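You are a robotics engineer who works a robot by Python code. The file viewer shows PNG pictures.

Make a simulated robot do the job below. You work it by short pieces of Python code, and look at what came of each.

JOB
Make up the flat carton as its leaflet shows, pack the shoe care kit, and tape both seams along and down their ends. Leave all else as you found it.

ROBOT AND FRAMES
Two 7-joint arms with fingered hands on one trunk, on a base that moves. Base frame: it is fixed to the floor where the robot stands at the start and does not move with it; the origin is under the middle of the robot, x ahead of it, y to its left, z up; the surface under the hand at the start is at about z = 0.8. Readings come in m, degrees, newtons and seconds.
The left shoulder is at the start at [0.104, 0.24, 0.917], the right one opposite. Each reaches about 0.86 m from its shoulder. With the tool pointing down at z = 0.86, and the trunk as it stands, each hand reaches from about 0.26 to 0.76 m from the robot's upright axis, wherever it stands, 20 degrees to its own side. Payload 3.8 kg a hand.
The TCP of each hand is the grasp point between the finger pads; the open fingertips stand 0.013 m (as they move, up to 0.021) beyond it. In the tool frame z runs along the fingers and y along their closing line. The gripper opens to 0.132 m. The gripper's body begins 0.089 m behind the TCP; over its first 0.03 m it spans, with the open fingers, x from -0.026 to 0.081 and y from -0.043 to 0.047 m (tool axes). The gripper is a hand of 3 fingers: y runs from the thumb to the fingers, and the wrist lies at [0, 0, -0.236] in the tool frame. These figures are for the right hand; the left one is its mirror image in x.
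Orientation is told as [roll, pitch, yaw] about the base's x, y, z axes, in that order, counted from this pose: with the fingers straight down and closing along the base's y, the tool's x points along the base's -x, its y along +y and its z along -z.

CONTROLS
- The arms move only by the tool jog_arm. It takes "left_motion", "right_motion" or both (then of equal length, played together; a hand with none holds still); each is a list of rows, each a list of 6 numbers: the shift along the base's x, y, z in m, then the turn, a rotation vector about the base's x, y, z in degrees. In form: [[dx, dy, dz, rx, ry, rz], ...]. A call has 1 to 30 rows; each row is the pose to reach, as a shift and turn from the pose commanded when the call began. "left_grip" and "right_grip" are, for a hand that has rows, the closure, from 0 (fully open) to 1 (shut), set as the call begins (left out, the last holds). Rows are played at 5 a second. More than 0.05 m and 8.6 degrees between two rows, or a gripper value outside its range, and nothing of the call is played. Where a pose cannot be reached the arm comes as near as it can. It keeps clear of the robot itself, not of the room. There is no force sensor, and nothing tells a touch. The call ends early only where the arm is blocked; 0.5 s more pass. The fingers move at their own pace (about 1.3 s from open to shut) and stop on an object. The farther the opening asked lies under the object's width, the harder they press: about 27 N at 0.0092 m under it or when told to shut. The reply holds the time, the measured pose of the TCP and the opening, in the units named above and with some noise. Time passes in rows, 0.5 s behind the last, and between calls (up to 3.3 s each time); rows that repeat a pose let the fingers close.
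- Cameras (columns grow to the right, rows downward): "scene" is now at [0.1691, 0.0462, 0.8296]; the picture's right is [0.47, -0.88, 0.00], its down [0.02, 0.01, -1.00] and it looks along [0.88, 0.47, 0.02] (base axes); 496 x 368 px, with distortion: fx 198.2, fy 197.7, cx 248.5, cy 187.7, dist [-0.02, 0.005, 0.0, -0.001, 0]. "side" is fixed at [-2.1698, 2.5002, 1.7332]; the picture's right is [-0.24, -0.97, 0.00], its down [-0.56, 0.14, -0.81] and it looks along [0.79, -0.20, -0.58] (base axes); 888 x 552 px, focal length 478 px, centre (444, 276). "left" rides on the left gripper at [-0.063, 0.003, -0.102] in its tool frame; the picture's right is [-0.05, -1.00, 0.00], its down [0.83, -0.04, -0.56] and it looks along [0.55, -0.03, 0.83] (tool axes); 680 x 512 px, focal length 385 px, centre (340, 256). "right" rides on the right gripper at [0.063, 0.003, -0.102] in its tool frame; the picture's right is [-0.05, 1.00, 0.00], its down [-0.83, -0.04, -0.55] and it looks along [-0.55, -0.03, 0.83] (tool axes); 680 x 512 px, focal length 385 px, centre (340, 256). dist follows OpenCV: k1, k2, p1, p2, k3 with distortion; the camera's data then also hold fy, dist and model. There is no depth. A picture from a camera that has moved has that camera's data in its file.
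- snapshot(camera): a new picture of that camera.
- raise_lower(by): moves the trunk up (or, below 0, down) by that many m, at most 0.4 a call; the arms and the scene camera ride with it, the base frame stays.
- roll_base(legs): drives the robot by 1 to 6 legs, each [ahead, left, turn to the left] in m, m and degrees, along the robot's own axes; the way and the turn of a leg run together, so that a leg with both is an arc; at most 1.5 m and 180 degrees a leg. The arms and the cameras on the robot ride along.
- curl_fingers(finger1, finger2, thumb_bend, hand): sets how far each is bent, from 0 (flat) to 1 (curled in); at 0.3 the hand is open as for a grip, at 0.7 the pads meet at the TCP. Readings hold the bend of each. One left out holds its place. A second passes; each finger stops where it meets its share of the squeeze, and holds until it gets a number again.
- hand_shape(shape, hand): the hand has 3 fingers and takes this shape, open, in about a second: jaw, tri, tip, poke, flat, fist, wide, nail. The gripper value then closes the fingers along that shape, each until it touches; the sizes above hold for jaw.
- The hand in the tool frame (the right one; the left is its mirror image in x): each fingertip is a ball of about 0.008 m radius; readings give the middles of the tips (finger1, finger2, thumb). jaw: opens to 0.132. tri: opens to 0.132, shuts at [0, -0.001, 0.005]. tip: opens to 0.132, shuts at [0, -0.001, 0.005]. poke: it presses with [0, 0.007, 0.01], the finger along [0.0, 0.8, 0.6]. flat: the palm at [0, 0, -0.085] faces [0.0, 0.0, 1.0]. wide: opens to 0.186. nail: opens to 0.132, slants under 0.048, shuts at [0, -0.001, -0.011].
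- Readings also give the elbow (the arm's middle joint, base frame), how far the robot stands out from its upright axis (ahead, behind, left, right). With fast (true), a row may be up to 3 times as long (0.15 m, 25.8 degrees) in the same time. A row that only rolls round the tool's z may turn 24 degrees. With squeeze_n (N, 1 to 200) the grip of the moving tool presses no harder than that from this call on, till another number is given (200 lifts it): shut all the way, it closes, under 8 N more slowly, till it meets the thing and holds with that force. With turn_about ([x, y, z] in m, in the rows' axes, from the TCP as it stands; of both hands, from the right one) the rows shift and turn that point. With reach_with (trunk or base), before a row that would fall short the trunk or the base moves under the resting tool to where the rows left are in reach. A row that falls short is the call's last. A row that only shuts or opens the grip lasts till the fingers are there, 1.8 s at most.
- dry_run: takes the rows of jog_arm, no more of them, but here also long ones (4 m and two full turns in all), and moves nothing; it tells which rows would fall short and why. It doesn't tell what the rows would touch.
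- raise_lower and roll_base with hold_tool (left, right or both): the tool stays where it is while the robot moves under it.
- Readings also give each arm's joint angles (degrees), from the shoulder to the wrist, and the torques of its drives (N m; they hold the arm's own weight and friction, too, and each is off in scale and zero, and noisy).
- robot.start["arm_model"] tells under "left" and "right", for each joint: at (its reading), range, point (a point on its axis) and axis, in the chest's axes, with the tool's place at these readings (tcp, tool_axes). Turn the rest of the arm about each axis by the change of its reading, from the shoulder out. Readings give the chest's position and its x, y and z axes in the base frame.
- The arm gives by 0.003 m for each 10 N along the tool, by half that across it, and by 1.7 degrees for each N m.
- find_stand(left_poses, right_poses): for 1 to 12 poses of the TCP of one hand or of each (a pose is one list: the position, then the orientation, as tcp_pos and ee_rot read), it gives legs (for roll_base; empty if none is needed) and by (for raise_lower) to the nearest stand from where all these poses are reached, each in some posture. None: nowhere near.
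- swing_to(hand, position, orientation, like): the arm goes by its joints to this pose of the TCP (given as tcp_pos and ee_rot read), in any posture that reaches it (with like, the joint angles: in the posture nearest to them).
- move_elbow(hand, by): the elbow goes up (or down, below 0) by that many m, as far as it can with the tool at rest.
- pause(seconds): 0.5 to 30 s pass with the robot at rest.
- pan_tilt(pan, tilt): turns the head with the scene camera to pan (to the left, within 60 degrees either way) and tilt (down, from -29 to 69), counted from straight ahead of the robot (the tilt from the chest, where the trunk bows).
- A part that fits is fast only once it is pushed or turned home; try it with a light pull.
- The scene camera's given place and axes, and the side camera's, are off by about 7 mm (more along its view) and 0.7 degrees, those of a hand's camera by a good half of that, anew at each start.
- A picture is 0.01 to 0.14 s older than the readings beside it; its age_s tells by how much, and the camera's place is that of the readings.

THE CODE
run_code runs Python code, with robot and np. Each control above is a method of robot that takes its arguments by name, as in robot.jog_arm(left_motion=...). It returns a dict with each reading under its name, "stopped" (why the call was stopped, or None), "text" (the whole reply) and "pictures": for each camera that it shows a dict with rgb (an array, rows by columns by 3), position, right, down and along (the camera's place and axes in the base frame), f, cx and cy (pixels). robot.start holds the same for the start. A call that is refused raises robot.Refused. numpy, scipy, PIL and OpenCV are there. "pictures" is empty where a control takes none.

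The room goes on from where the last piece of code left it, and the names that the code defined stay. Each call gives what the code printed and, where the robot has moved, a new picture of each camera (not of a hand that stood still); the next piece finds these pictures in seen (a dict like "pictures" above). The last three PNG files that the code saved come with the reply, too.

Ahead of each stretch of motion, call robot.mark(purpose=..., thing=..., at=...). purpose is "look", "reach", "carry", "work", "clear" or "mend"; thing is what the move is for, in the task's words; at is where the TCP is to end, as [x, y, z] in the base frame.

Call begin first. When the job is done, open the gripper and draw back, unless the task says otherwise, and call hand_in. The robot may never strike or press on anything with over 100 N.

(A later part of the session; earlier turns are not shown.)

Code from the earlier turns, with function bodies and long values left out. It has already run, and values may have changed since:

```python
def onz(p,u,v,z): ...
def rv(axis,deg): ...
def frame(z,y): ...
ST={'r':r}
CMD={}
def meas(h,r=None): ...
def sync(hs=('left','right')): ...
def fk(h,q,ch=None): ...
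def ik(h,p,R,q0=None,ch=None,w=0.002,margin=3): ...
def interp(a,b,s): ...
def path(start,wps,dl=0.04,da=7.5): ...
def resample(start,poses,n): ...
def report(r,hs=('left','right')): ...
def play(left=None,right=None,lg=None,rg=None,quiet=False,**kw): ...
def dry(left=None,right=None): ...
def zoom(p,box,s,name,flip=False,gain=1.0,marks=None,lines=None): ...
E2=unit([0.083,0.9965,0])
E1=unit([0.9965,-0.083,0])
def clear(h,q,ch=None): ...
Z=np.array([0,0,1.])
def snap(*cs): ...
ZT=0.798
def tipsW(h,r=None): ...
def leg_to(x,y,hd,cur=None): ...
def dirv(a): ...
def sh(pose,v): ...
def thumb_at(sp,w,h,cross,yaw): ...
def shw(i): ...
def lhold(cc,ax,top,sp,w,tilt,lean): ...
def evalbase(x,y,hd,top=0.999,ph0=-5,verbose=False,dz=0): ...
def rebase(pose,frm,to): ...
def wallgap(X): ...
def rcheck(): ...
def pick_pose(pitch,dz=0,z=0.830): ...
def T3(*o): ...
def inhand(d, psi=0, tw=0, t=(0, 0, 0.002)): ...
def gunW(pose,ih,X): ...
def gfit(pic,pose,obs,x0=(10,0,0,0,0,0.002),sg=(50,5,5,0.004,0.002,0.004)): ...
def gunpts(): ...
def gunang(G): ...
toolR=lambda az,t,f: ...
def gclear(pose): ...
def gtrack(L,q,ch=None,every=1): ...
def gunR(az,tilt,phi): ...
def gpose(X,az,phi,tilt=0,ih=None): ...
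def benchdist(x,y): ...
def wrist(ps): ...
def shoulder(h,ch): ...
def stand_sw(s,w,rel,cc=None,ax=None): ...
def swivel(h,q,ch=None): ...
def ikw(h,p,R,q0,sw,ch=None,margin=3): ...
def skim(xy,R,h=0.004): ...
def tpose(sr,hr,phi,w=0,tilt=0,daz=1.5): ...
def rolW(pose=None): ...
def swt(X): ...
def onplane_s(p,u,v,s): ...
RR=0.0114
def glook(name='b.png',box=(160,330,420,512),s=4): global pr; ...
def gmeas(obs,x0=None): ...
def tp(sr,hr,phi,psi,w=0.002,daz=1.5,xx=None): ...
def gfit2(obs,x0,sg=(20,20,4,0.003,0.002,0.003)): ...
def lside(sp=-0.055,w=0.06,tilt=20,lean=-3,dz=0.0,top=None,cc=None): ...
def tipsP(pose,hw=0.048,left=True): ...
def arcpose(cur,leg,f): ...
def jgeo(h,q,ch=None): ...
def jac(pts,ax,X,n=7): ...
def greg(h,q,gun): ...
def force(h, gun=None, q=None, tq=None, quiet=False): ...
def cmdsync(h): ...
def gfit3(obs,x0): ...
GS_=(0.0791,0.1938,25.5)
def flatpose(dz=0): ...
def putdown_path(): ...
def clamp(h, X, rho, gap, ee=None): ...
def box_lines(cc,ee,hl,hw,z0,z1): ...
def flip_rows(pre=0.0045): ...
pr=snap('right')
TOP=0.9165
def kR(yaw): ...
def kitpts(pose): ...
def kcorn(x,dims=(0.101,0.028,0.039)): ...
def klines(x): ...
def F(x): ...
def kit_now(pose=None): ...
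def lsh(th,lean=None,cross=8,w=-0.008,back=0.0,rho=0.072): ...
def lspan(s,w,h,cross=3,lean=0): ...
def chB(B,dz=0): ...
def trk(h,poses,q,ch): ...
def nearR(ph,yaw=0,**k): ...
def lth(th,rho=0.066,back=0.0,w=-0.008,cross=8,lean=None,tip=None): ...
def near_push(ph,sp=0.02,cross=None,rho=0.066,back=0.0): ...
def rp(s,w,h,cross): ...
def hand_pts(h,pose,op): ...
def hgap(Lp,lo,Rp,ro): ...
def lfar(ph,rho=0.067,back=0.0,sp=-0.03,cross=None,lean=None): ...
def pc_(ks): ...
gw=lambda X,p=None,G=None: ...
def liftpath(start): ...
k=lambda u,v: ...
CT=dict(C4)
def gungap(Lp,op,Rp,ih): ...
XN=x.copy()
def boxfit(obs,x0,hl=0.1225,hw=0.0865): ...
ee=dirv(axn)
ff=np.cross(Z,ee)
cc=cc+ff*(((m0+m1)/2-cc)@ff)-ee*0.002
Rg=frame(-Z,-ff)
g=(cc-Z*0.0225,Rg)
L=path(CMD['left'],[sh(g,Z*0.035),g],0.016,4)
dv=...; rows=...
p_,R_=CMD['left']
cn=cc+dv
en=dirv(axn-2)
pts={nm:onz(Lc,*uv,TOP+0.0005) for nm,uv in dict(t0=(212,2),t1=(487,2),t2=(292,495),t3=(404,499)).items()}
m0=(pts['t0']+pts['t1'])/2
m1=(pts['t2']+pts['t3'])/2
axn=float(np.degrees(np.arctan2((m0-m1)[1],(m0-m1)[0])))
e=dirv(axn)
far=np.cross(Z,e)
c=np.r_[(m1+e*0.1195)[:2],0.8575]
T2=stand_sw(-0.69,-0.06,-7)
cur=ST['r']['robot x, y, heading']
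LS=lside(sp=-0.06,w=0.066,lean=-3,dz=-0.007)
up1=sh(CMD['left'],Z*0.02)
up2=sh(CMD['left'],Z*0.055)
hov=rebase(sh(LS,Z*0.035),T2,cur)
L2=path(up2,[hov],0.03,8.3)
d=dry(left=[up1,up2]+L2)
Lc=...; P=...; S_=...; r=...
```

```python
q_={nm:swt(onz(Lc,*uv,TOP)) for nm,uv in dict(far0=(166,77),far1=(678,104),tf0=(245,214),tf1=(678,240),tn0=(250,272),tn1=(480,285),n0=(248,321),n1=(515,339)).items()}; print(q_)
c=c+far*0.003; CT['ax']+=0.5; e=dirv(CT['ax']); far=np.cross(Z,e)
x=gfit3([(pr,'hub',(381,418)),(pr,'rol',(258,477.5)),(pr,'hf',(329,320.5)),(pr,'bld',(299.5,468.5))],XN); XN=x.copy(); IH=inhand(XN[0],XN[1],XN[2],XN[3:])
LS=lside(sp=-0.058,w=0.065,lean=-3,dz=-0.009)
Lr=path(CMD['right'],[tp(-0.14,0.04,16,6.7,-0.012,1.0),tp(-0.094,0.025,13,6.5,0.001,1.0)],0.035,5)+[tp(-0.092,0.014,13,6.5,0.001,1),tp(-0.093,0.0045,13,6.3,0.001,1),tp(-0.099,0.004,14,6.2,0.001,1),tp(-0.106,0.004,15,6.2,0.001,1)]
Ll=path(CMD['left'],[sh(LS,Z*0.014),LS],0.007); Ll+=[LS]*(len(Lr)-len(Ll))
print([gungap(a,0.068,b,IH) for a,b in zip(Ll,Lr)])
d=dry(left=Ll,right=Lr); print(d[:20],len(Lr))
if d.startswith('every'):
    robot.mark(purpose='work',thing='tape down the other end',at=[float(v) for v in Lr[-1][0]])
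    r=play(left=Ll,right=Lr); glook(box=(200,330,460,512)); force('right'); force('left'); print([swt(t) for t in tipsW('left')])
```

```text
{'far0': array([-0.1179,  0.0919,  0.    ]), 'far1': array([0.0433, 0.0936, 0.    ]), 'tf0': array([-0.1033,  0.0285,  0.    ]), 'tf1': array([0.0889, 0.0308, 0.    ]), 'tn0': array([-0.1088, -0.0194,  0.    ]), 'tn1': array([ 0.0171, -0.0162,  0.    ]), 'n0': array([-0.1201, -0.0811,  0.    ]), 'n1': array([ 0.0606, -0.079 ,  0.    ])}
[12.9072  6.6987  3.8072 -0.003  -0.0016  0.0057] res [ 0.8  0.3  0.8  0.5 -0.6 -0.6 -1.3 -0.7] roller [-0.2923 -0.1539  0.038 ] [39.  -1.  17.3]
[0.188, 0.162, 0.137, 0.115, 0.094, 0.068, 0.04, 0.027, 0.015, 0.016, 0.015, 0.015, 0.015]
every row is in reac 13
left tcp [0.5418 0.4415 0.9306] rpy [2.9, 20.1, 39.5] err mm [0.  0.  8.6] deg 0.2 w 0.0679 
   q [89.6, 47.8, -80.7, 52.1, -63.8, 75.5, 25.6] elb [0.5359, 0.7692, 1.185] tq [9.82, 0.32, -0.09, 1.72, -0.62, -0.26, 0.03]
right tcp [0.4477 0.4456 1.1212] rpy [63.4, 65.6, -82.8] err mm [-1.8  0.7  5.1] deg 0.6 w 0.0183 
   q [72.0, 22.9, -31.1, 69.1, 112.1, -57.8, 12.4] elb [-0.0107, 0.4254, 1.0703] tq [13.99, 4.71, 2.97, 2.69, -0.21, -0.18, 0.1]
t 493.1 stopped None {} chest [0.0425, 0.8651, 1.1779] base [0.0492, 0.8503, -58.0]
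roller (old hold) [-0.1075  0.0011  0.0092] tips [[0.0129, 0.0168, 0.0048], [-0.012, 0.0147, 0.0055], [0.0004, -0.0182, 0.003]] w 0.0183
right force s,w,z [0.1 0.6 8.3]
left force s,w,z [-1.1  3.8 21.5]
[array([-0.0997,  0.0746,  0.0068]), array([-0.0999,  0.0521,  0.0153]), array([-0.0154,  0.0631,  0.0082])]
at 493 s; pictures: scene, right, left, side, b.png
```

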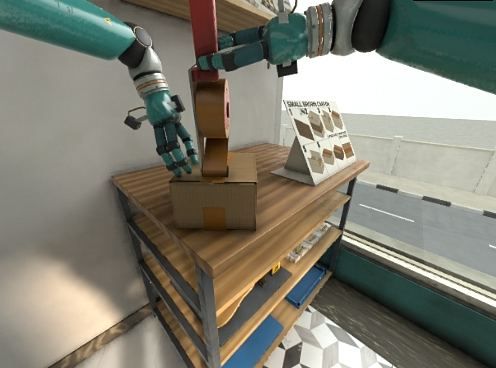

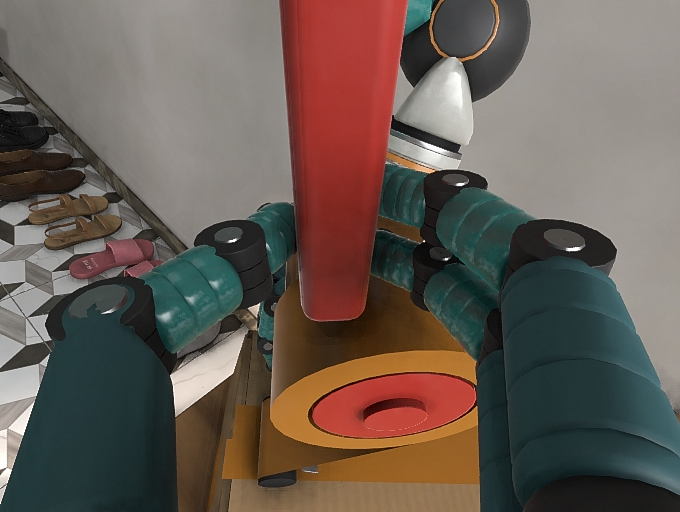

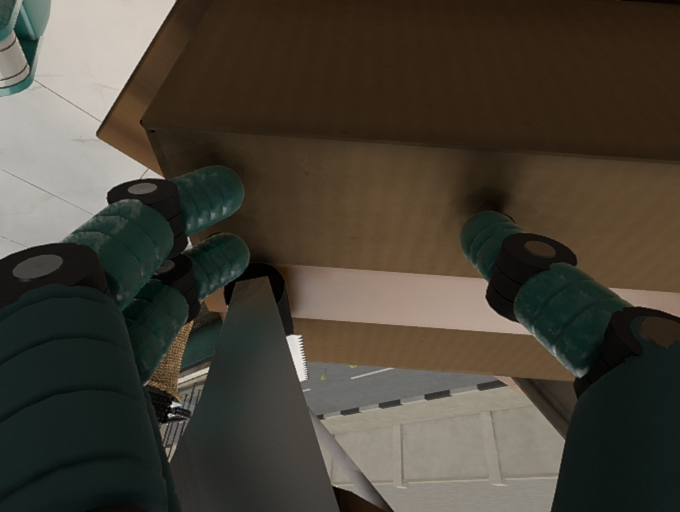

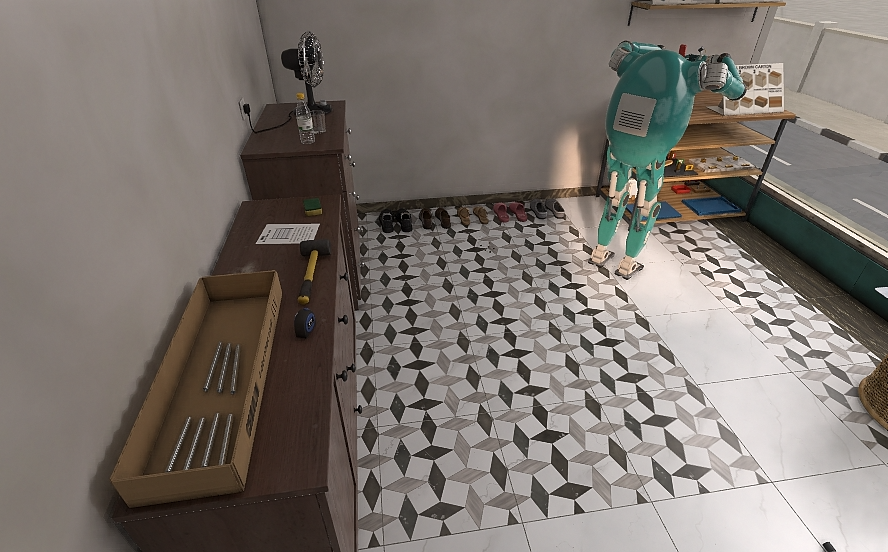

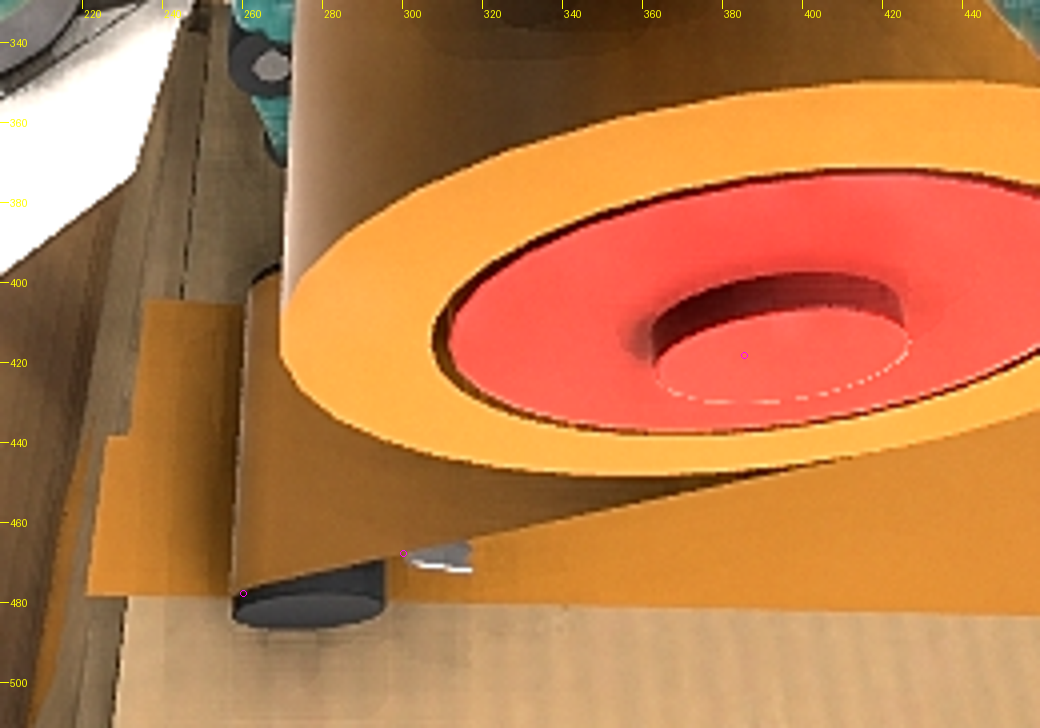

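```python
x=gfit3([(pr,'hub',(395,418)),(pr,'rol',(276.5,482)),(pr,'hf',(335,321)),(pr,'bld',(317.5,472))],XN); XN=x.copy(); IH=inhand(XN[0],XN[1],XN[2],XN[3:])
cr=[swt(onz(pr,*uv,0.9135)) for uv in [(218,505),(222,482),(238.5,385),(243.5,340)]]; print(cr,[swt(onz(pr,*uv,0.9175)) for uv in [(221,478),(226,439),(232.3,439),(236,404),(458,483)]])
print(swt(rolW(CMD['right'])),gunang(CMD['right'][1]@IH[1]))
```

```text
[12.489   3.2356  4.4766 -0.0033 -0.0027  0.0054] res [ 1.   0.6  0.8  0.5  0.  -0.5 -1.5 -0.8] roller [-0.097  -0.0015  0.0096] [40.6  0.5 18.5]
[array([-0.1299, -0.0362, -0.003 ]), array([-0.1293, -0.0236, -0.003 ]), array([-0.1263,  0.0411, -0.003 ]), array([-0.1267,  0.0797, -0.003 ])] [array([-0.1305, -0.0224,  0.001 ]), array([-0.1306,  0.001 ,  0.001 ]), array([-0.1265,  0.0012,  0.001 ]), array([-0.1269,  0.025 ,  0.001 ]), array([ 0.0435, -0.0228,  0.001 ])]
[-0.0971 -0.0015  0.0042] [40.8  0.8 17.9]
at 493 s; pictures: none, as the robot has not moved
```

```python
SN=-0.128; WW=0.003
Wp=[tp(-0.108,0.004,18,3.2,0.001,0.8),tp(-0.119,0.0055,26,3.2,WW,0.5),tp(-0.128,0.0065,42,4,WW,0.2),tp(SN-RR+0.003,0.003,70,5.3,WW,-0.2),tp(SN-RR+0.005,-0.009,100,6,WW,-0.5)]
L=path(CMD['right'],Wp,0.03,6); d=dry(right=L); print(len(L),d[:30],trk('right',L,ST['r']['right_joint angles'],None)[0],min(gungap(meas('left'),0.068,p,IH) for p in L))
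if d.startswith('every'):
    r=play(right=L); force('right'); force('left'); glook(box=(180,330,440,512),s=4)
```

```text
17 every row is in reach
right fi {'err': 0, 'leaf': 0.335, 'shelf': 0.404, 'jm': 29} 0.015
right tcp [0.3159 0.6141 0.9126] rpy [97.9, -14.2, -64.4] err mm [-2.5  2.8  0.3] deg 0.4 w 0.0191 
   q [16.9, 15.3, -30.7, 99.9, 109.9, -47.9, -100.3] elb [-0.1663, 0.619, 0.868] tq [8.52, -1.96, 3.99, 7.76, 1.08, 0.78, -0.4]
t 496.9 stopped None {} chest [0.0429, 0.8646, 1.1779] base [0.0492, 0.8503, -58.0]
right force s,w,z [ 0.4  3.1 -1.3]
left force s,w,z [-0.8  2.8 17.2]
roller (old hold) [-0.1382  0.0024 -0.0009] tips [[0.0119, 0.0175, 0.0055], [-0.0122, 0.0128, 0.0052], [0.0004, -0.0182, 0.003]] w 0.0191
at 497 s; pictures: scene, right, side, b.png
```

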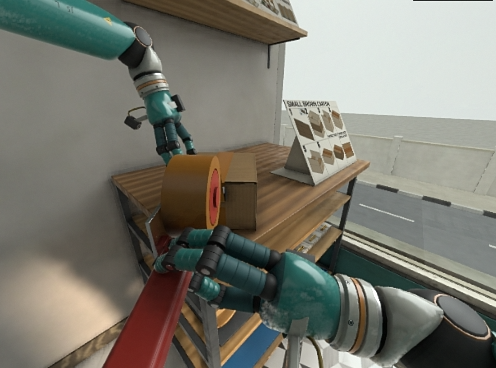

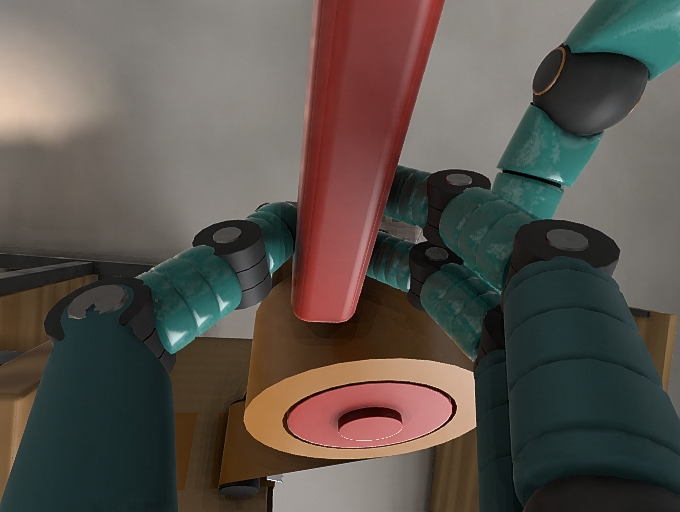

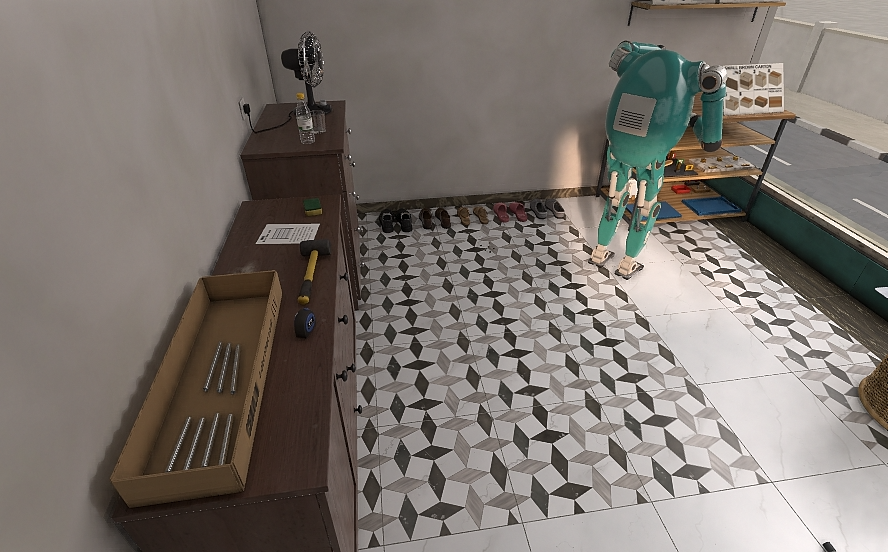

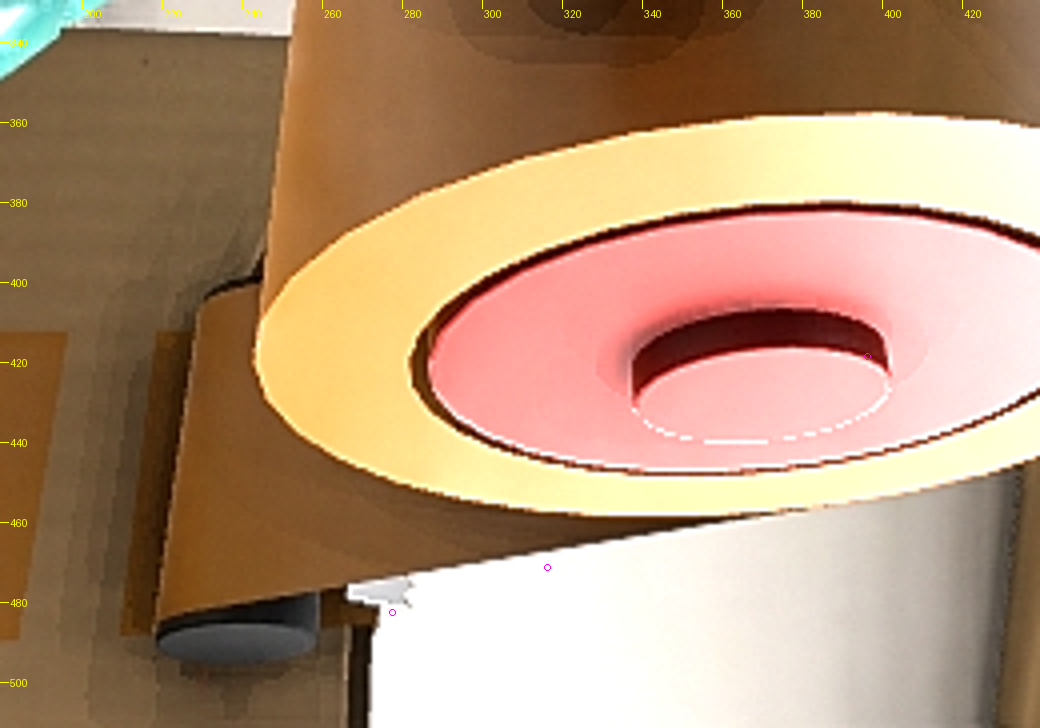

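```python
x=gfit3([(pr,'hub',(369.5,428)),(pr,'rol',(238,489.5)),(pr,'hf',(326,322.5)),(pr,'bld',(282,480.5))],XN); XN=x.copy(); IH=inhand(XN[0],XN[1],XN[2],XN[3:])
now=swt(rolW()); nc=swt(rolW(CMD['right'])); print(now,nc,[swt(onplane_s(pr,u,v,SN)) for u,v in ((209.5,488),(218.5,412),(266,485),(196,412),(184,489))])
a=tp(nc[0]+0.003,nc[2]-0.005,97.5,XN[1],0.002,-0.5); b=tp(nc[0]+0.005,-0.068,99,XN[1]-2,0.002,-0.5)
L=path(CMD['right'],[a],0.008,3)+path(a,[b],0.008,3)
d=dry(right=L); print(d[:20],len(L),gclear(L[-1]),np.round(hand_pts('right',L[-1],0.02)[0][:,0].max(),3))
if d.startswith('every'):
    r=play(right=L); glook(box=(180,330,440,512)); force('right'); force('left')
```

```text
[10.672  10.0712  3.4431 -0.0038 -0.0028  0.0056] res [ 2.2  0.4  0.3  0.2 -1.  -0.3 -1.6 -0.7] roller [-0.1387 -0.0008 -0.0241] [37.6 -1.5 95.4]
[-0.1387 -0.0008 -0.0241] [-0.1348 -0.0009 -0.023 ] [array([-0.128 , -0.0217, -0.0423]), array([-0.128 ,  0.0257, -0.0426]), array([-0.128 , -0.0213, -0.0073]), array([-0.128 ,  0.0257, -0.0578]), array([-0.128 , -0.0216, -0.0574])]
every row is in reac 8 {'z': np.float64(0.033), 'leaf': 0.356, 'shelf': 0.539, 'win': np.float64(0.844)} 0.327
right tcp [0.3169 0.6095 0.8566] rpy [97.2, -16.4, -63.0] err mm [-3.4  2.2 -0. ] deg 0.6 w 0.0192 
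   q [17.3, 12.8, -29.9, 88.3, 114.3, -54.2, -113.2] elb [-0.1512, 0.6259, 0.8609] tq [10.74, -1.19, 5.0, 7.15, 1.41, 1.59, -0.16]
t 499.0 stopped None {} chest [0.0424, 0.8622, 1.178] base [0.0492, 0.8503, -58.0]
roller (old hold) [-0.1339  0.0009 -0.0733] tips [[0.0126, 0.0164, 0.0056], [-0.0122, 0.0128, 0.0052], [0.0004, -0.0182, 0.003]] w 0.0192
right force s,w,z [-6.5  1.   0.1]
left force s,w,z [ 1.5  2.  17. ]
at 499 s; pictures: scene, right, side, b.png
```

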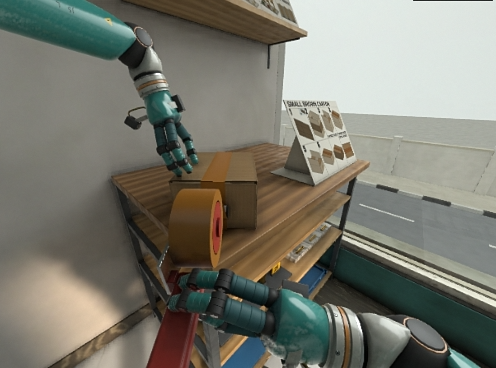

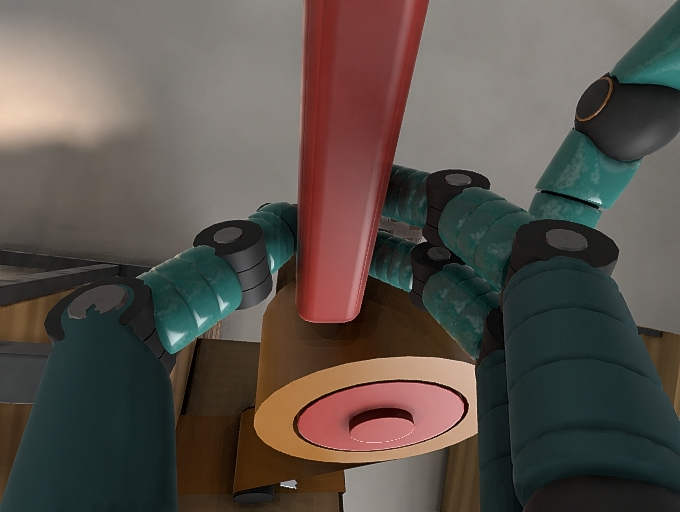

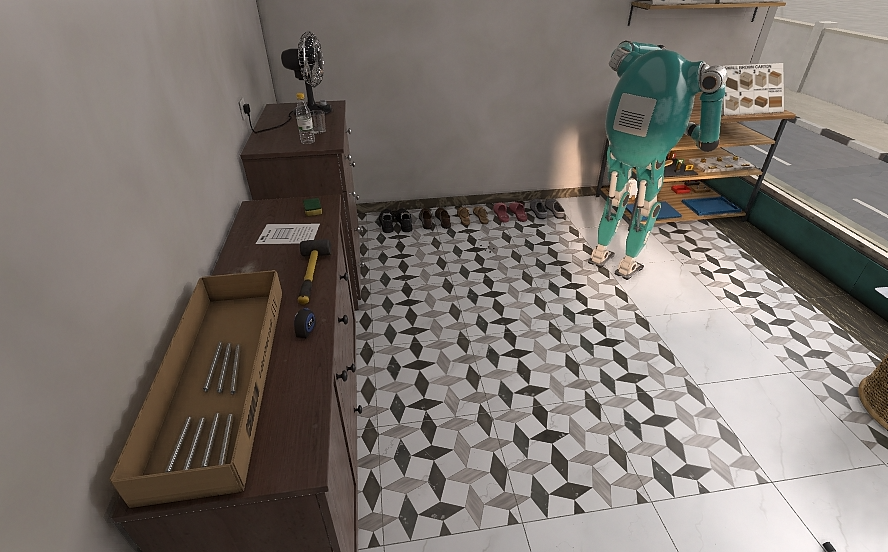

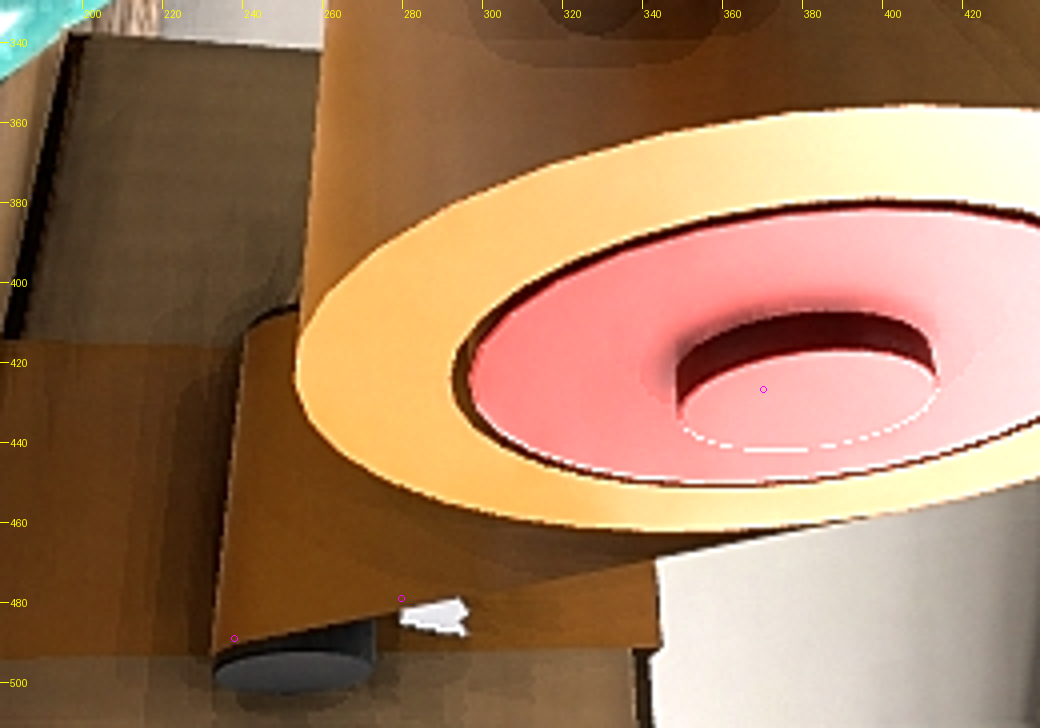

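```python
x=gfit3([(pr,'hub',(381,429)),(pr,'rol',(253,497)),(pr,'hf',(330,322.5)),(pr,'bld',(296,488))],XN); XN=x.copy(); IH=inhand(XN[0],XN[1],XN[2],XN[3:])
cur=ST['r']['robot x, y, heading']
a=sh(CMD['right'],-Z*0.004)
Wp=[tp(-0.139,-0.066,86,7.5,0.002,0),tp(-0.145,-0.064,58,6.5,0.002,0),tp(-0.164,-0.056,42,6.5,-0.002,0.5),tp(-0.225,-0.01,25,6.5,-0.05,0.5),tp(-0.225,0.07,12,6.5,-0.14,-4)]
L=[a]+path(a,Wp,0.035,7.5); qq=gtrack(L,ST['r']['right_joint angles'],every=4)
rest=rebase((np.array([0.40,0.27,1.06]),frame(-Z,np.array([0,1,0.]))),(0,0,0),cur); print(swt(rest[0]))
nL=7; Lup=[sh(CMD['left'],Z*0.02),sh(CMD['left'],Z*0.05)]; Lup+=path(Lup[-1],[rest],0.045,8)
Ll=[CMD['left']]*(len(L)-4)+Lup; Lr=L+[L[-1]]*(len(Ll)-len(L)); print(len(Ll),min(gungap(p,0.068,b,IH) for p,b in zip(Ll,Lr)))
m,ql=trk('left',Lup,ST['r']['left_joint angles'],None); print(m,np.round(ql))
print(dry(left=Ll,right=Lr)[:100])
carryGS=(np.array([0.61,0.16,1.29]),toolR(80,0,0)); carry=rebase(carryGS,GS_,cur); print(swt(carry[0]))
qc,e1,e2=ik('right',*carry,np.array([95,110,-65,113,144,-37,59.])); print(np.round(qc),e1,e2)
for f in np.linspace(0,1,7):
    q_=qq+(qc-qq)*f; p,R,_=fk('right',q_); print(swt(p),gunang(R@IH[1]),swt(rolW((p,R))),gclear((p,R))['leaf'])
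leg=leg_to(*GS_); print(leg)
for f in np.linspace(0,1,9):
    B=arcpose(cur,leg,f); pz=rebase(carry,cur,B); print(np.round(B,2),round(benchdist(*B[:2]),3),gclear(pz),clear('right',qc,chB(B)),clear('left',ql,chB(B)),np.round(rebase(rest,cur,B)[0],2))
La_,Lb_,Lc_=None,None,None
W1=[((0.625,0.13,1.24),toolR(82,0,0)),((0.64,0.07,1.16),toolR(86,12,0)),((0.655,0.0,1.09),toolR(94,28,0)),((0.672,-0.10,1.01),toolR(108,40,0))]
_=gtrack(path(carryGS,W1,0.045,7),qc,chB(GS_),every=2)
```

```text
[ 9.4272  7.3162  3.9073 -0.0042 -0.0022  0.0056] res [ 1.4  0.6  0.4  0.9 -0.9 -0.4 -1.2 -1.4] roller [-0.1335 -0.004  -0.0637] [ 37.4  -0.3 100.1]
0 [0.32  0.607 0.853] [  18.   13.  -30.   87.  114.  -54. -113.] 0.0 0.0 {'leaf': 0.444, 'shelf': 0.689, 'table': 1.0} elb [-0.15  0.62  0.86] {'z': np.float64(0.025), 'leaf': 0.352, 'shelf': 0.54, 'win': np.float64(0.84)}
4 [0.33  0.592 0.945] [ 28.  24. -36. 104. 108. -41. -61.] 0.0 0.0 {'leaf': 0.445, 'shelf': 0.616, 'table': 1.0} elb [-0.16  0.55  0.9 ] {'z': np.float64(0.037), 'leaf': 0.361, 'shelf': 0.492, 'win': np.float64(0.849)}
8 [0.351 0.562 1.016] [ 43.  32. -39. 107. 106. -36. -18.] 0.0 0.0 {'leaf': 0.437, 'shelf': 0.551, 'table': 1.0} elb [-0.14  0.47  0.96] {'z': np.float64(0.041), 'leaf': 0.375, 'shelf': 0.458, 'win': np.float64(0.859)}
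12 [0.313 0.531 1.098] [ 52.  45. -36. 112. 114. -39.  14.] 0.0 0.0 {'leaf': 0.451, 'shelf': 0.538, 'table': 1.0} elb [-0.17  0.42  1.03] {'z': np.float64(0.092), 'leaf': 0.38, 'shelf': 0.46, 'win': np.float64(0.841)}
16 [0.272 0.44  1.183] [ 60.  54. -27. 104. 128. -50.  26.] 0.0 0.0 {'leaf': 0.442, 'shelf': 0.543, 'table': 1.0} elb [-0.2   0.4   1.09] {'z': np.float64(0.172), 'leaf': 0.349, 'shelf': 0.461, 'win': np.float64(0.756)}
[-0.2552  0.1599  0.1435]
28 0.037
{'err': 0, 'leaf': 0.349, 'shelf': 0.164, 'jm': 24} [ 98.  83. -73. 115. -73.  91. -36.]
every row is in reach
left fingertips at the last pose, as now bent (base frame): [[0.531, 0.666, 1.
[-0.2588 -0.3731  0.3735]
[ 144.  114. -121.  117.  161.  -27.   29.] 0.06814775163182829 0.06867429748007499
[-0.2281 -0.1447  0.267 ] [35.4 -0.1 11.2] [-0.2277 -0.1396  0.07  ] 0.349
[-0.2386 -0.1356  0.2727] [35.8  9.5 12.1] [-0.237  -0.1632  0.0776] 0.361
[-0.238  -0.1588  0.2812] [31.2 16.3 12.4] [-0.2409 -0.2094  0.0907] 0.359
[-0.2336 -0.2049  0.3005] [22.8 18.9 12.6] [-0.2457 -0.263   0.1126] 0.361
[-0.2341 -0.2633  0.3286] [12.9 16.6 11.6] [-0.2559 -0.3098  0.1384] 0.386
[-0.2436 -0.3229  0.3563] [3.7 9.8 7.6] [-0.2701 -0.339   0.1616] 0.425
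[-0.2589 -0.373   0.3735] [-3.6  0.   0. ] [-0.2836 -0.3435  0.1802] 0.456
[0.23244401586896132, -0.6805521750804947, 83.5]
[  0.05   0.85 -58.  ] 0.458 {'z': np.float64(0.282), 'leaf': 0.456, 'shelf': 0.642, 'win': np.float64(0.627)} {'leaf': 0.608, 'shelf': 0.726, 'table': 1.0} {'leaf': 0.519, 'shelf': 0.279, 'table': 1.0} [0.49 0.65 1.06]
[ -0.     0.78 -47.56] 0.45 {'z': np.float64(0.282), 'leaf': 0.39, 'shelf': 0.584, 'win': np.float64(0.568)} {'leaf': 0.544, 'shelf': 0.675, 'table': 1.0} {'leaf': 0.534, 'shelf': 0.302, 'table': 1.0} [0.47 0.66 1.06]
[ -0.04   0.69 -37.12] 0.444 {'z': np.float64(0.282), 'leaf': 0.323, 'shelf': 0.519, 'win': np.float64(0.522)} {'leaf': 0.477, 'shelf': 0.611, 'table': 1.0} {'leaf': 0.548, 'shelf': 0.324, 'table': 1.0} [0.45 0.67 1.06]
[ -0.06   0.61 -26.69] 0.439 {'z': np.float64(0.282), 'leaf': 0.255, 'shelf': 0.445, 'win': np.float64(0.49)} {'leaf': 0.407, 'shelf': 0.537, 'table': 1.0} {'leaf': 0.559, 'shelf': 0.344, 'table': 1.0} [0.42 0.67 1.06]
[ -0.06   0.52 -16.25] 0.434 {'z': np.float64(0.282), 'leaf': 0.187, 'shelf': 0.369, 'win': np.float64(0.473)} {'leaf': 0.339, 'shelf': 0.455, 'table': 1.0} {'leaf': 0.568, 'shelf': 0.363, 'table': 1.0} [0.4  0.66 1.06]
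[-0.05  0.43 -5.81] 0.414 {'z': np.float64(0.282), 'leaf': 0.129, 'shelf': 0.295, 'win': np.float64(0.472)} {'leaf': 0.275, 'shelf': 0.367, 'table': 0.459} {'leaf': 0.57, 'shelf': 0.379, 'table': 1.0} [0.38 0.66 1.06]
[-0.02  0.34  4.62] 0.379 {'z': np.float64(0.282), 'leaf': 0.096, 'shelf': 0.227, 'win': np.float64(0.487)} {'leaf': 0.223, 'shelf': 0.277, 'table': 0.459} {'leaf': 0.564, 'shelf': 0.393, 'table': 1.0} [0.36 0.64 1.06]
[ 0.02  0.26 15.06] 0.329 {'z': np.float64(0.282), 'leaf': 0.068, 'shelf': 0.162, 'win': np.float64(0.518)} {'leaf': 0.196, 'shelf': 0.188, 'table': 0.445} {'leaf': 0.554, 'shelf': 0.404, 'table': 1.0} [0.34 0.63 1.06]
[ 0.08  0.19 25.5 ] 0.267 {'z': np.float64(0.282), 'leaf': 0.089, 'shelf': 0.108, 'win': np.float64(0.563)} {'leaf': 0.198, 'shelf': 0.104, 'table': 0.39} {'leaf': 0.542, 'shelf': 0.412, 'table': 1.0} [0.32 0.61 1.06]
0 [0.617 0.145 1.265] [ 162.  117. -143.  115.  161.  -31.   23.] 0.0 0.0 {'leaf': 0.174, 'shelf': 0.103, 'table': 0.382} elb [ 0.35 -0.29  1.26] {'z': np.float64(0.257), 'leaf': 0.075, 'shelf': 0.108, 'win': np.float64(0.55)}
2 [0.63  0.11  1.213] [ 158.  120. -144.  110.  161.  -39.   16.] 1.4 0.8 {'leaf': 0.143, 'shelf': 0.105, 'table': 0.375} elb [ 0.34 -0.29  1.25] {'z': np.float64(0.203), 'leaf': 0.065, 'shelf': 0.097, 'win': np.float64(0.508)}
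4 [0.64 0.07 1.16] [ 151.  118. -144.  104.  161.  -48.    8.] 0.7 0.4 {'leaf': 0.117, 'shelf': 0.098, 'table': 0.35} elb [ 0.34 -0.29  1.26] {'z': np.float64(0.149), 'leaf': 0.082, 'shelf': 0.113, 'win': np.float64(0.439)}
6 [0.65  0.023 1.113] [ 144.  112. -144.   94.  161.  -59.   -1.] 0.0 0.0 {'leaf': 0.111, 'shelf': 0.081, 'table': 0.319} elb [ 0.36 -0.28  1.28] {'z': np.float64(0.108), 'leaf': 0.102, 'shelf': 0.148, 'win': np.float64(0.354)}
8 [ 0.661 -0.033  1.063] [ 114.  107. -122.   83.  161.  -70.  -14.] 0.1 0.0 {'leaf': 0.112, 'shelf': 0.083, 'table': 0.282} elb [ 0.38 -0.26  1.29] {'z': np.float64(0.069), 'leaf': 0.119, 'shelf': 0.197, 'win': np.float64(0.268)}
10 [ 0.672 -0.1    1.01 ] [ 101.   99. -121.   66.  161.  -80.  -31.] 0.0 0.0 {'leaf': 0.124, 'shelf': 0.101, 'table': 0.239} elb [ 0.41 -0.24  1.27] {'z': np.float64(0.029), 'leaf': 0.111, 'shelf': 0.254, 'win': np.float64(0.181)}
at 499 s; pictures: scene, side
```

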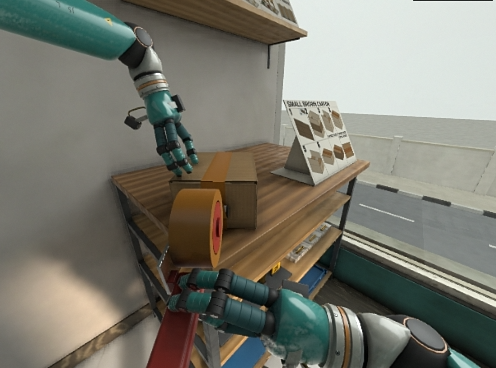

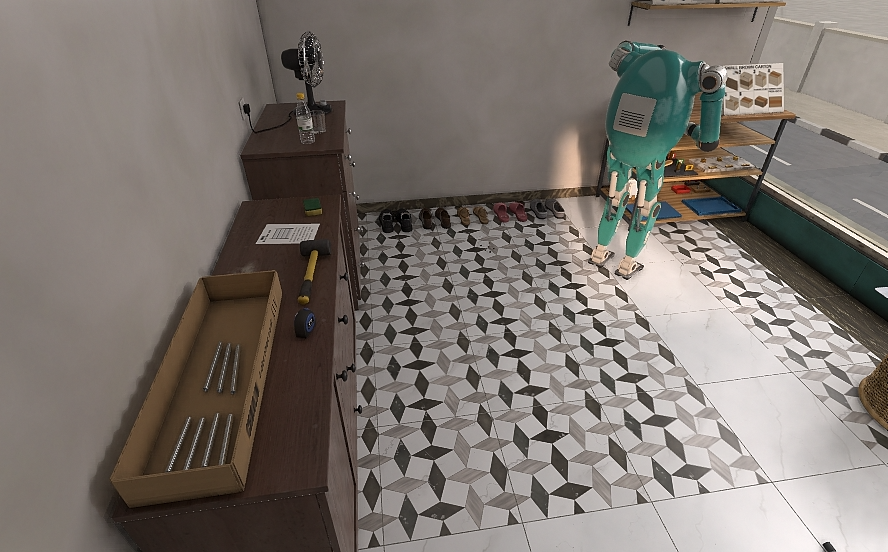

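```python
carryGS=(np.array([0.615,0.165,1.29]),toolR(80,-8,0)); carry=rebase(carryGS,GS_,cur)
qc,e1,e2=ik('right',*carry,np.array([85,110,-55,113,144,-37,59.])); print(np.round(qc),e1,e2)
for f in np.linspace(0,1,5):
    q_=qq+(qc-qq)*f; p,R,_=fk('right',q_); print(swt(p),gunang(R@IH[1]),swt(rolW((p,R))))
print([gclear(rebase(carry,cur,arcpose(cur,leg,f)))['leaf'] for f in np.linspace(0.5,1,9)])
W1=[((0.63,0.13,1.24),toolR(82,-7,0)),((0.645,0.07,1.165),toolR(86,4,0)),((0.657,0.0,1.09),toolR(94,22,0)),((0.672,-0.10,1.01),toolR(108,38,0))]
_=gtrack(path(carryGS,W1,0.045,7),qc,chB(GS_),every=2)
```

```text
[ 166.  118. -144.  120.  161.  -21.   26.] 5.562613141617938 3.1309023031377463
[-0.2281 -0.1447  0.267 ] [35.4 -0.1 11.2] [-0.2277 -0.1396  0.07  ]
[-0.2392 -0.137   0.276 ] [33.7 16.  14.6] [-0.2324 -0.1872  0.0855]
[-0.229  -0.2133  0.3092] [18.9 20.7 17.3] [-0.2319 -0.2811  0.1242]
[-0.2372 -0.3125  0.3581] [ 3.  11.1 14. ] [-0.2489 -0.3448  0.1641]
[-0.2572 -0.3717  0.375 ] [-5.9 -6.  -0.1] [-0.2664 -0.3267  0.1834]
[0.177, 0.15, 0.13, 0.108, 0.094, 0.091, 0.092, 0.104, 0.123]
0 [0.622 0.148 1.265] [ 163.  121. -144.  118.  161.  -25.   22.] 7.4 4.0 {'leaf': 0.158, 'shelf': 0.111, 'table': 0.372} elb [ 0.34 -0.29  1.24] {'z': np.float64(0.256), 'leaf': 0.104, 'shelf': 0.104, 'win': np.float64(0.555)}
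2 [0.635 0.11  1.215] [ 158.  124. -144.  113.  161.  -34.   15.] 8.8 4.6 {'leaf': 0.132, 'shelf': 0.113, 'table': 0.366} elb [ 0.33 -0.3   1.23] {'z': np.float64(0.206), 'leaf': 0.081, 'shelf': 0.092, 'win': np.float64(0.523)}
4 [0.645 0.07  1.165] [ 153.  123. -144.  107.  161.  -45.    8.] 8.4 4.4 {'leaf': 0.113, 'shelf': 0.116, 'table': 0.349} elb [ 0.33 -0.3   1.23] {'z': np.float64(0.155), 'leaf': 0.087, 'shelf': 0.106, 'win': np.float64(0.468)}
6 [0.653 0.023 1.115] [ 145.  117. -144.   96.  161.  -57.   -1.] 6.5 3.7 {'leaf': 0.104, 'shelf': 0.098, 'table': 0.317} elb [ 0.34 -0.29  1.26] {'z': np.float64(0.105), 'leaf': 0.104, 'shelf': 0.142, 'win': np.float64(0.376)}
8 [ 0.661 -0.025  1.07 ] [ 137.  110. -144.   87.  161.  -65.  -12.] 6.5 3.9 {'leaf': 0.103, 'shelf': 0.091, 'table': 0.287} elb [ 0.36 -0.28  1.28] {'z': np.float64(0.068), 'leaf': 0.116, 'shelf': 0.186, 'win': np.float64(0.294)}
10 [ 0.668 -0.075  1.03 ] [ 55. 101. -63.  71. 156. -81. -19.] 0.0 0.0 {'leaf': 0.107, 'shelf': 0.104, 'table': 0.251} elb [ 0.4  -0.27  1.24] {'z': np.float64(0.038), 'leaf': 0.118, 'shelf': 0.229, 'win': np.float64(0.221)}
11 [ 0.672 -0.1    1.01 ] [ 56.  99. -63.  65. 151. -85. -23.] 0.0 0.0 {'leaf': 0.099, 'shelf': 0.11, 'table': 0.236} elb [ 0.41 -0.26  1.23] {'z': np.float64(0.025), 'leaf': 0.113, 'shelf': 0.252, 'win': np.float64(0.186)}
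at 499 s; pictures: none, as the robot has not moved
```

```python
carryGS=(np.array([0.625,0.17,1.30]),toolR(80,8,-2)); carry=rebase(carryGS,GS_,cur)
qc,e1,e2=ik('right',*carry,np.array([85,110,-55,113,144,-37,59.])); print(np.round(qc),e1,e2)
for f in np.linspace(0,1,5):
    q_=qq+(qc-qq)*f; p,R,_=fk('right',q_); print(swt(p),gunang(R@IH[1]),swt(rolW((p,R))))
print([gclear(rebase(carry,cur,arcpose(cur,leg,f)))['leaf'] for f in np.linspace(0.5,1,9)])
W1=[((0.64,0.13,1.245),toolR(82,9,-2)),((0.65,0.07,1.165),toolR(86,17,-2)),((0.658,0.0,1.09),toolR(94,30,-1)),((0.672,-0.10,1.01),toolR(108,41,0))]
_=gtrack(path(carryGS,W1,0.045,7),qc,chB(GS_),every=2)
```

```text
[ 84. 107. -54. 110. 149. -37.  48.] 0.001982925152361011 0.0018109451575530294
[-0.2281 -0.1447  0.267 ] [35.4 -0.1 11.2] [-0.2277 -0.1396  0.07  ]
[-0.2226 -0.187   0.2842] [28.8  5.8  7.7] [-0.237  -0.1994  0.088 ]
[-0.2195 -0.2403  0.3095] [19.8  9.4  4.6] [-0.2498 -0.2584  0.1156]
[-0.2238 -0.303   0.3433] [ 8.8 10.3  1.6] [-0.2671 -0.3121  0.1512]
[-0.2408 -0.3728  0.3835] [-3.5  8.  -2. ] [-0.2885 -0.3582  0.1929]
[0.186, 0.155, 0.128, 0.111, 0.105, 0.084, 0.061, 0.061, 0.081]
0 [0.633 0.15  1.272] [ 81. 109. -57. 109. 158. -37.  36.] 0.0 0.0 {'leaf': 0.203, 'shelf': 0.08, 'table': 0.386} elb [ 0.36 -0.27  1.29] {'z': np.float64(0.263), 'leaf': 0.059, 'shelf': 0.089, 'win': np.float64(0.534)}
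2 [0.643 0.11  1.218] [ 136.  112. -121.  106.  161.  -43.   21.] 0.0 0.0 {'leaf': 0.165, 'shelf': 0.075, 'table': 0.391} elb [ 0.35 -0.28  1.29] {'z': np.float64(0.209), 'leaf': 0.06, 'shelf': 0.08, 'win': np.float64(0.482)}
4 [0.65  0.07  1.165] [ 137.  113. -130.  101.  161.  -50.   12.] 0.0 0.0 {'leaf': 0.135, 'shelf': 0.073, 'table': 0.363} elb [ 0.35 -0.28  1.28] {'z': np.float64(0.157), 'leaf': 0.09, 'shelf': 0.102, 'win': np.float64(0.423)}
6 [0.655 0.023 1.115] [ 134.  110. -133.   93.  159.  -60.    3.] 0.0 0.0 {'leaf': 0.119, 'shelf': 0.068, 'table': 0.325} elb [ 0.36 -0.27  1.29] {'z': np.float64(0.113), 'leaf': 0.106, 'shelf': 0.145, 'win': np.float64(0.345)}
8 [ 0.663 -0.033  1.063] [ 127.  105. -136.   82.  161.  -69.  -13.] 0.0 0.0 {'leaf': 0.114, 'shelf': 0.077, 'table': 0.284} elb [ 0.38 -0.26  1.29] {'z': np.float64(0.072), 'leaf': 0.121, 'shelf': 0.198, 'win': np.float64(0.263)}
10 [ 0.672 -0.1    1.01 ] [ 106.   99. -126.   67.  161.  -79.  -31.] 0.0 0.0 {'leaf': 0.125, 'shelf': 0.098, 'table': 0.24} elb [ 0.41 -0.24  1.28] {'z': np.float64(0.031), 'leaf': 0.111, 'shelf': 0.256, 'win': np.float64(0.179)}
at 499 s; pictures: none, as the robot has not moved
```

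```python
robot.mark(purpose='clear',thing='tape gun (cut the tape)',at=[float(v) for v in L[-1][0]])
Lx=path(L[-1],[interp(L[-1],carry,0.45)],0.04,7)
Lr=L+resample(L[-1],Lx,len(Ll)-len(L)); t=dry(left=Ll,right=Lr); print(t[:30])
if t.startswith('every'):
    r=play(left=Ll,right=Lr); force('right')
    P=snap('scene','left'); zoom(P['scene'],(150,120,300,250),6,'s.png',gain=1.6); glook(box=(180,330,440,512))
```

```text
every row is in reach
left fin
left tcp [0.491  0.6578 1.0582] rpy [0.3, 0.0, -58.2] err mm [ 0.9  3.6 -1.8] deg 0.4 w 0.0674 
   q [97.2, 82.7, -72.5, 115.0, -73.4, 91.6, -35.8] elb [0.5776, 0.9449, 1.2815] tq [15.77, 1.5, 8.6, -1.76, -0.01, 0.0, 0.11]
right tcp [0.188  0.3775 1.2347] rpy [47.2, 73.3, -119.9] err mm [-0.8 -1.8 -1.2] deg 0.2 w 0.019 
   q [54.4, 75.8, -19.8, 111.3, 130.2, -42.3, 43.2] elb [-0.2975, 0.4219, 1.1601] tq [11.6, 9.27, 8.64, -0.05, 0.52, 1.66, -0.06]
t 505.1 stopped None {} chest [0.0447, 0.8627, 1.1786] base [0.0492, 0.8503, -58.0]
right force s,w,z [-0.4  0.  -0.3]
roller (old hold) [-0.2546 -0.2438  0.1224] tips [[0.0126, 0.0164, 0.0056], [-0.0122, 0.0128, 0.0052], [0.0004, -0.0182, 0.003]] w 0.019
at 505 s; pictures: scene, right, left, side, s.png, b.png
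```

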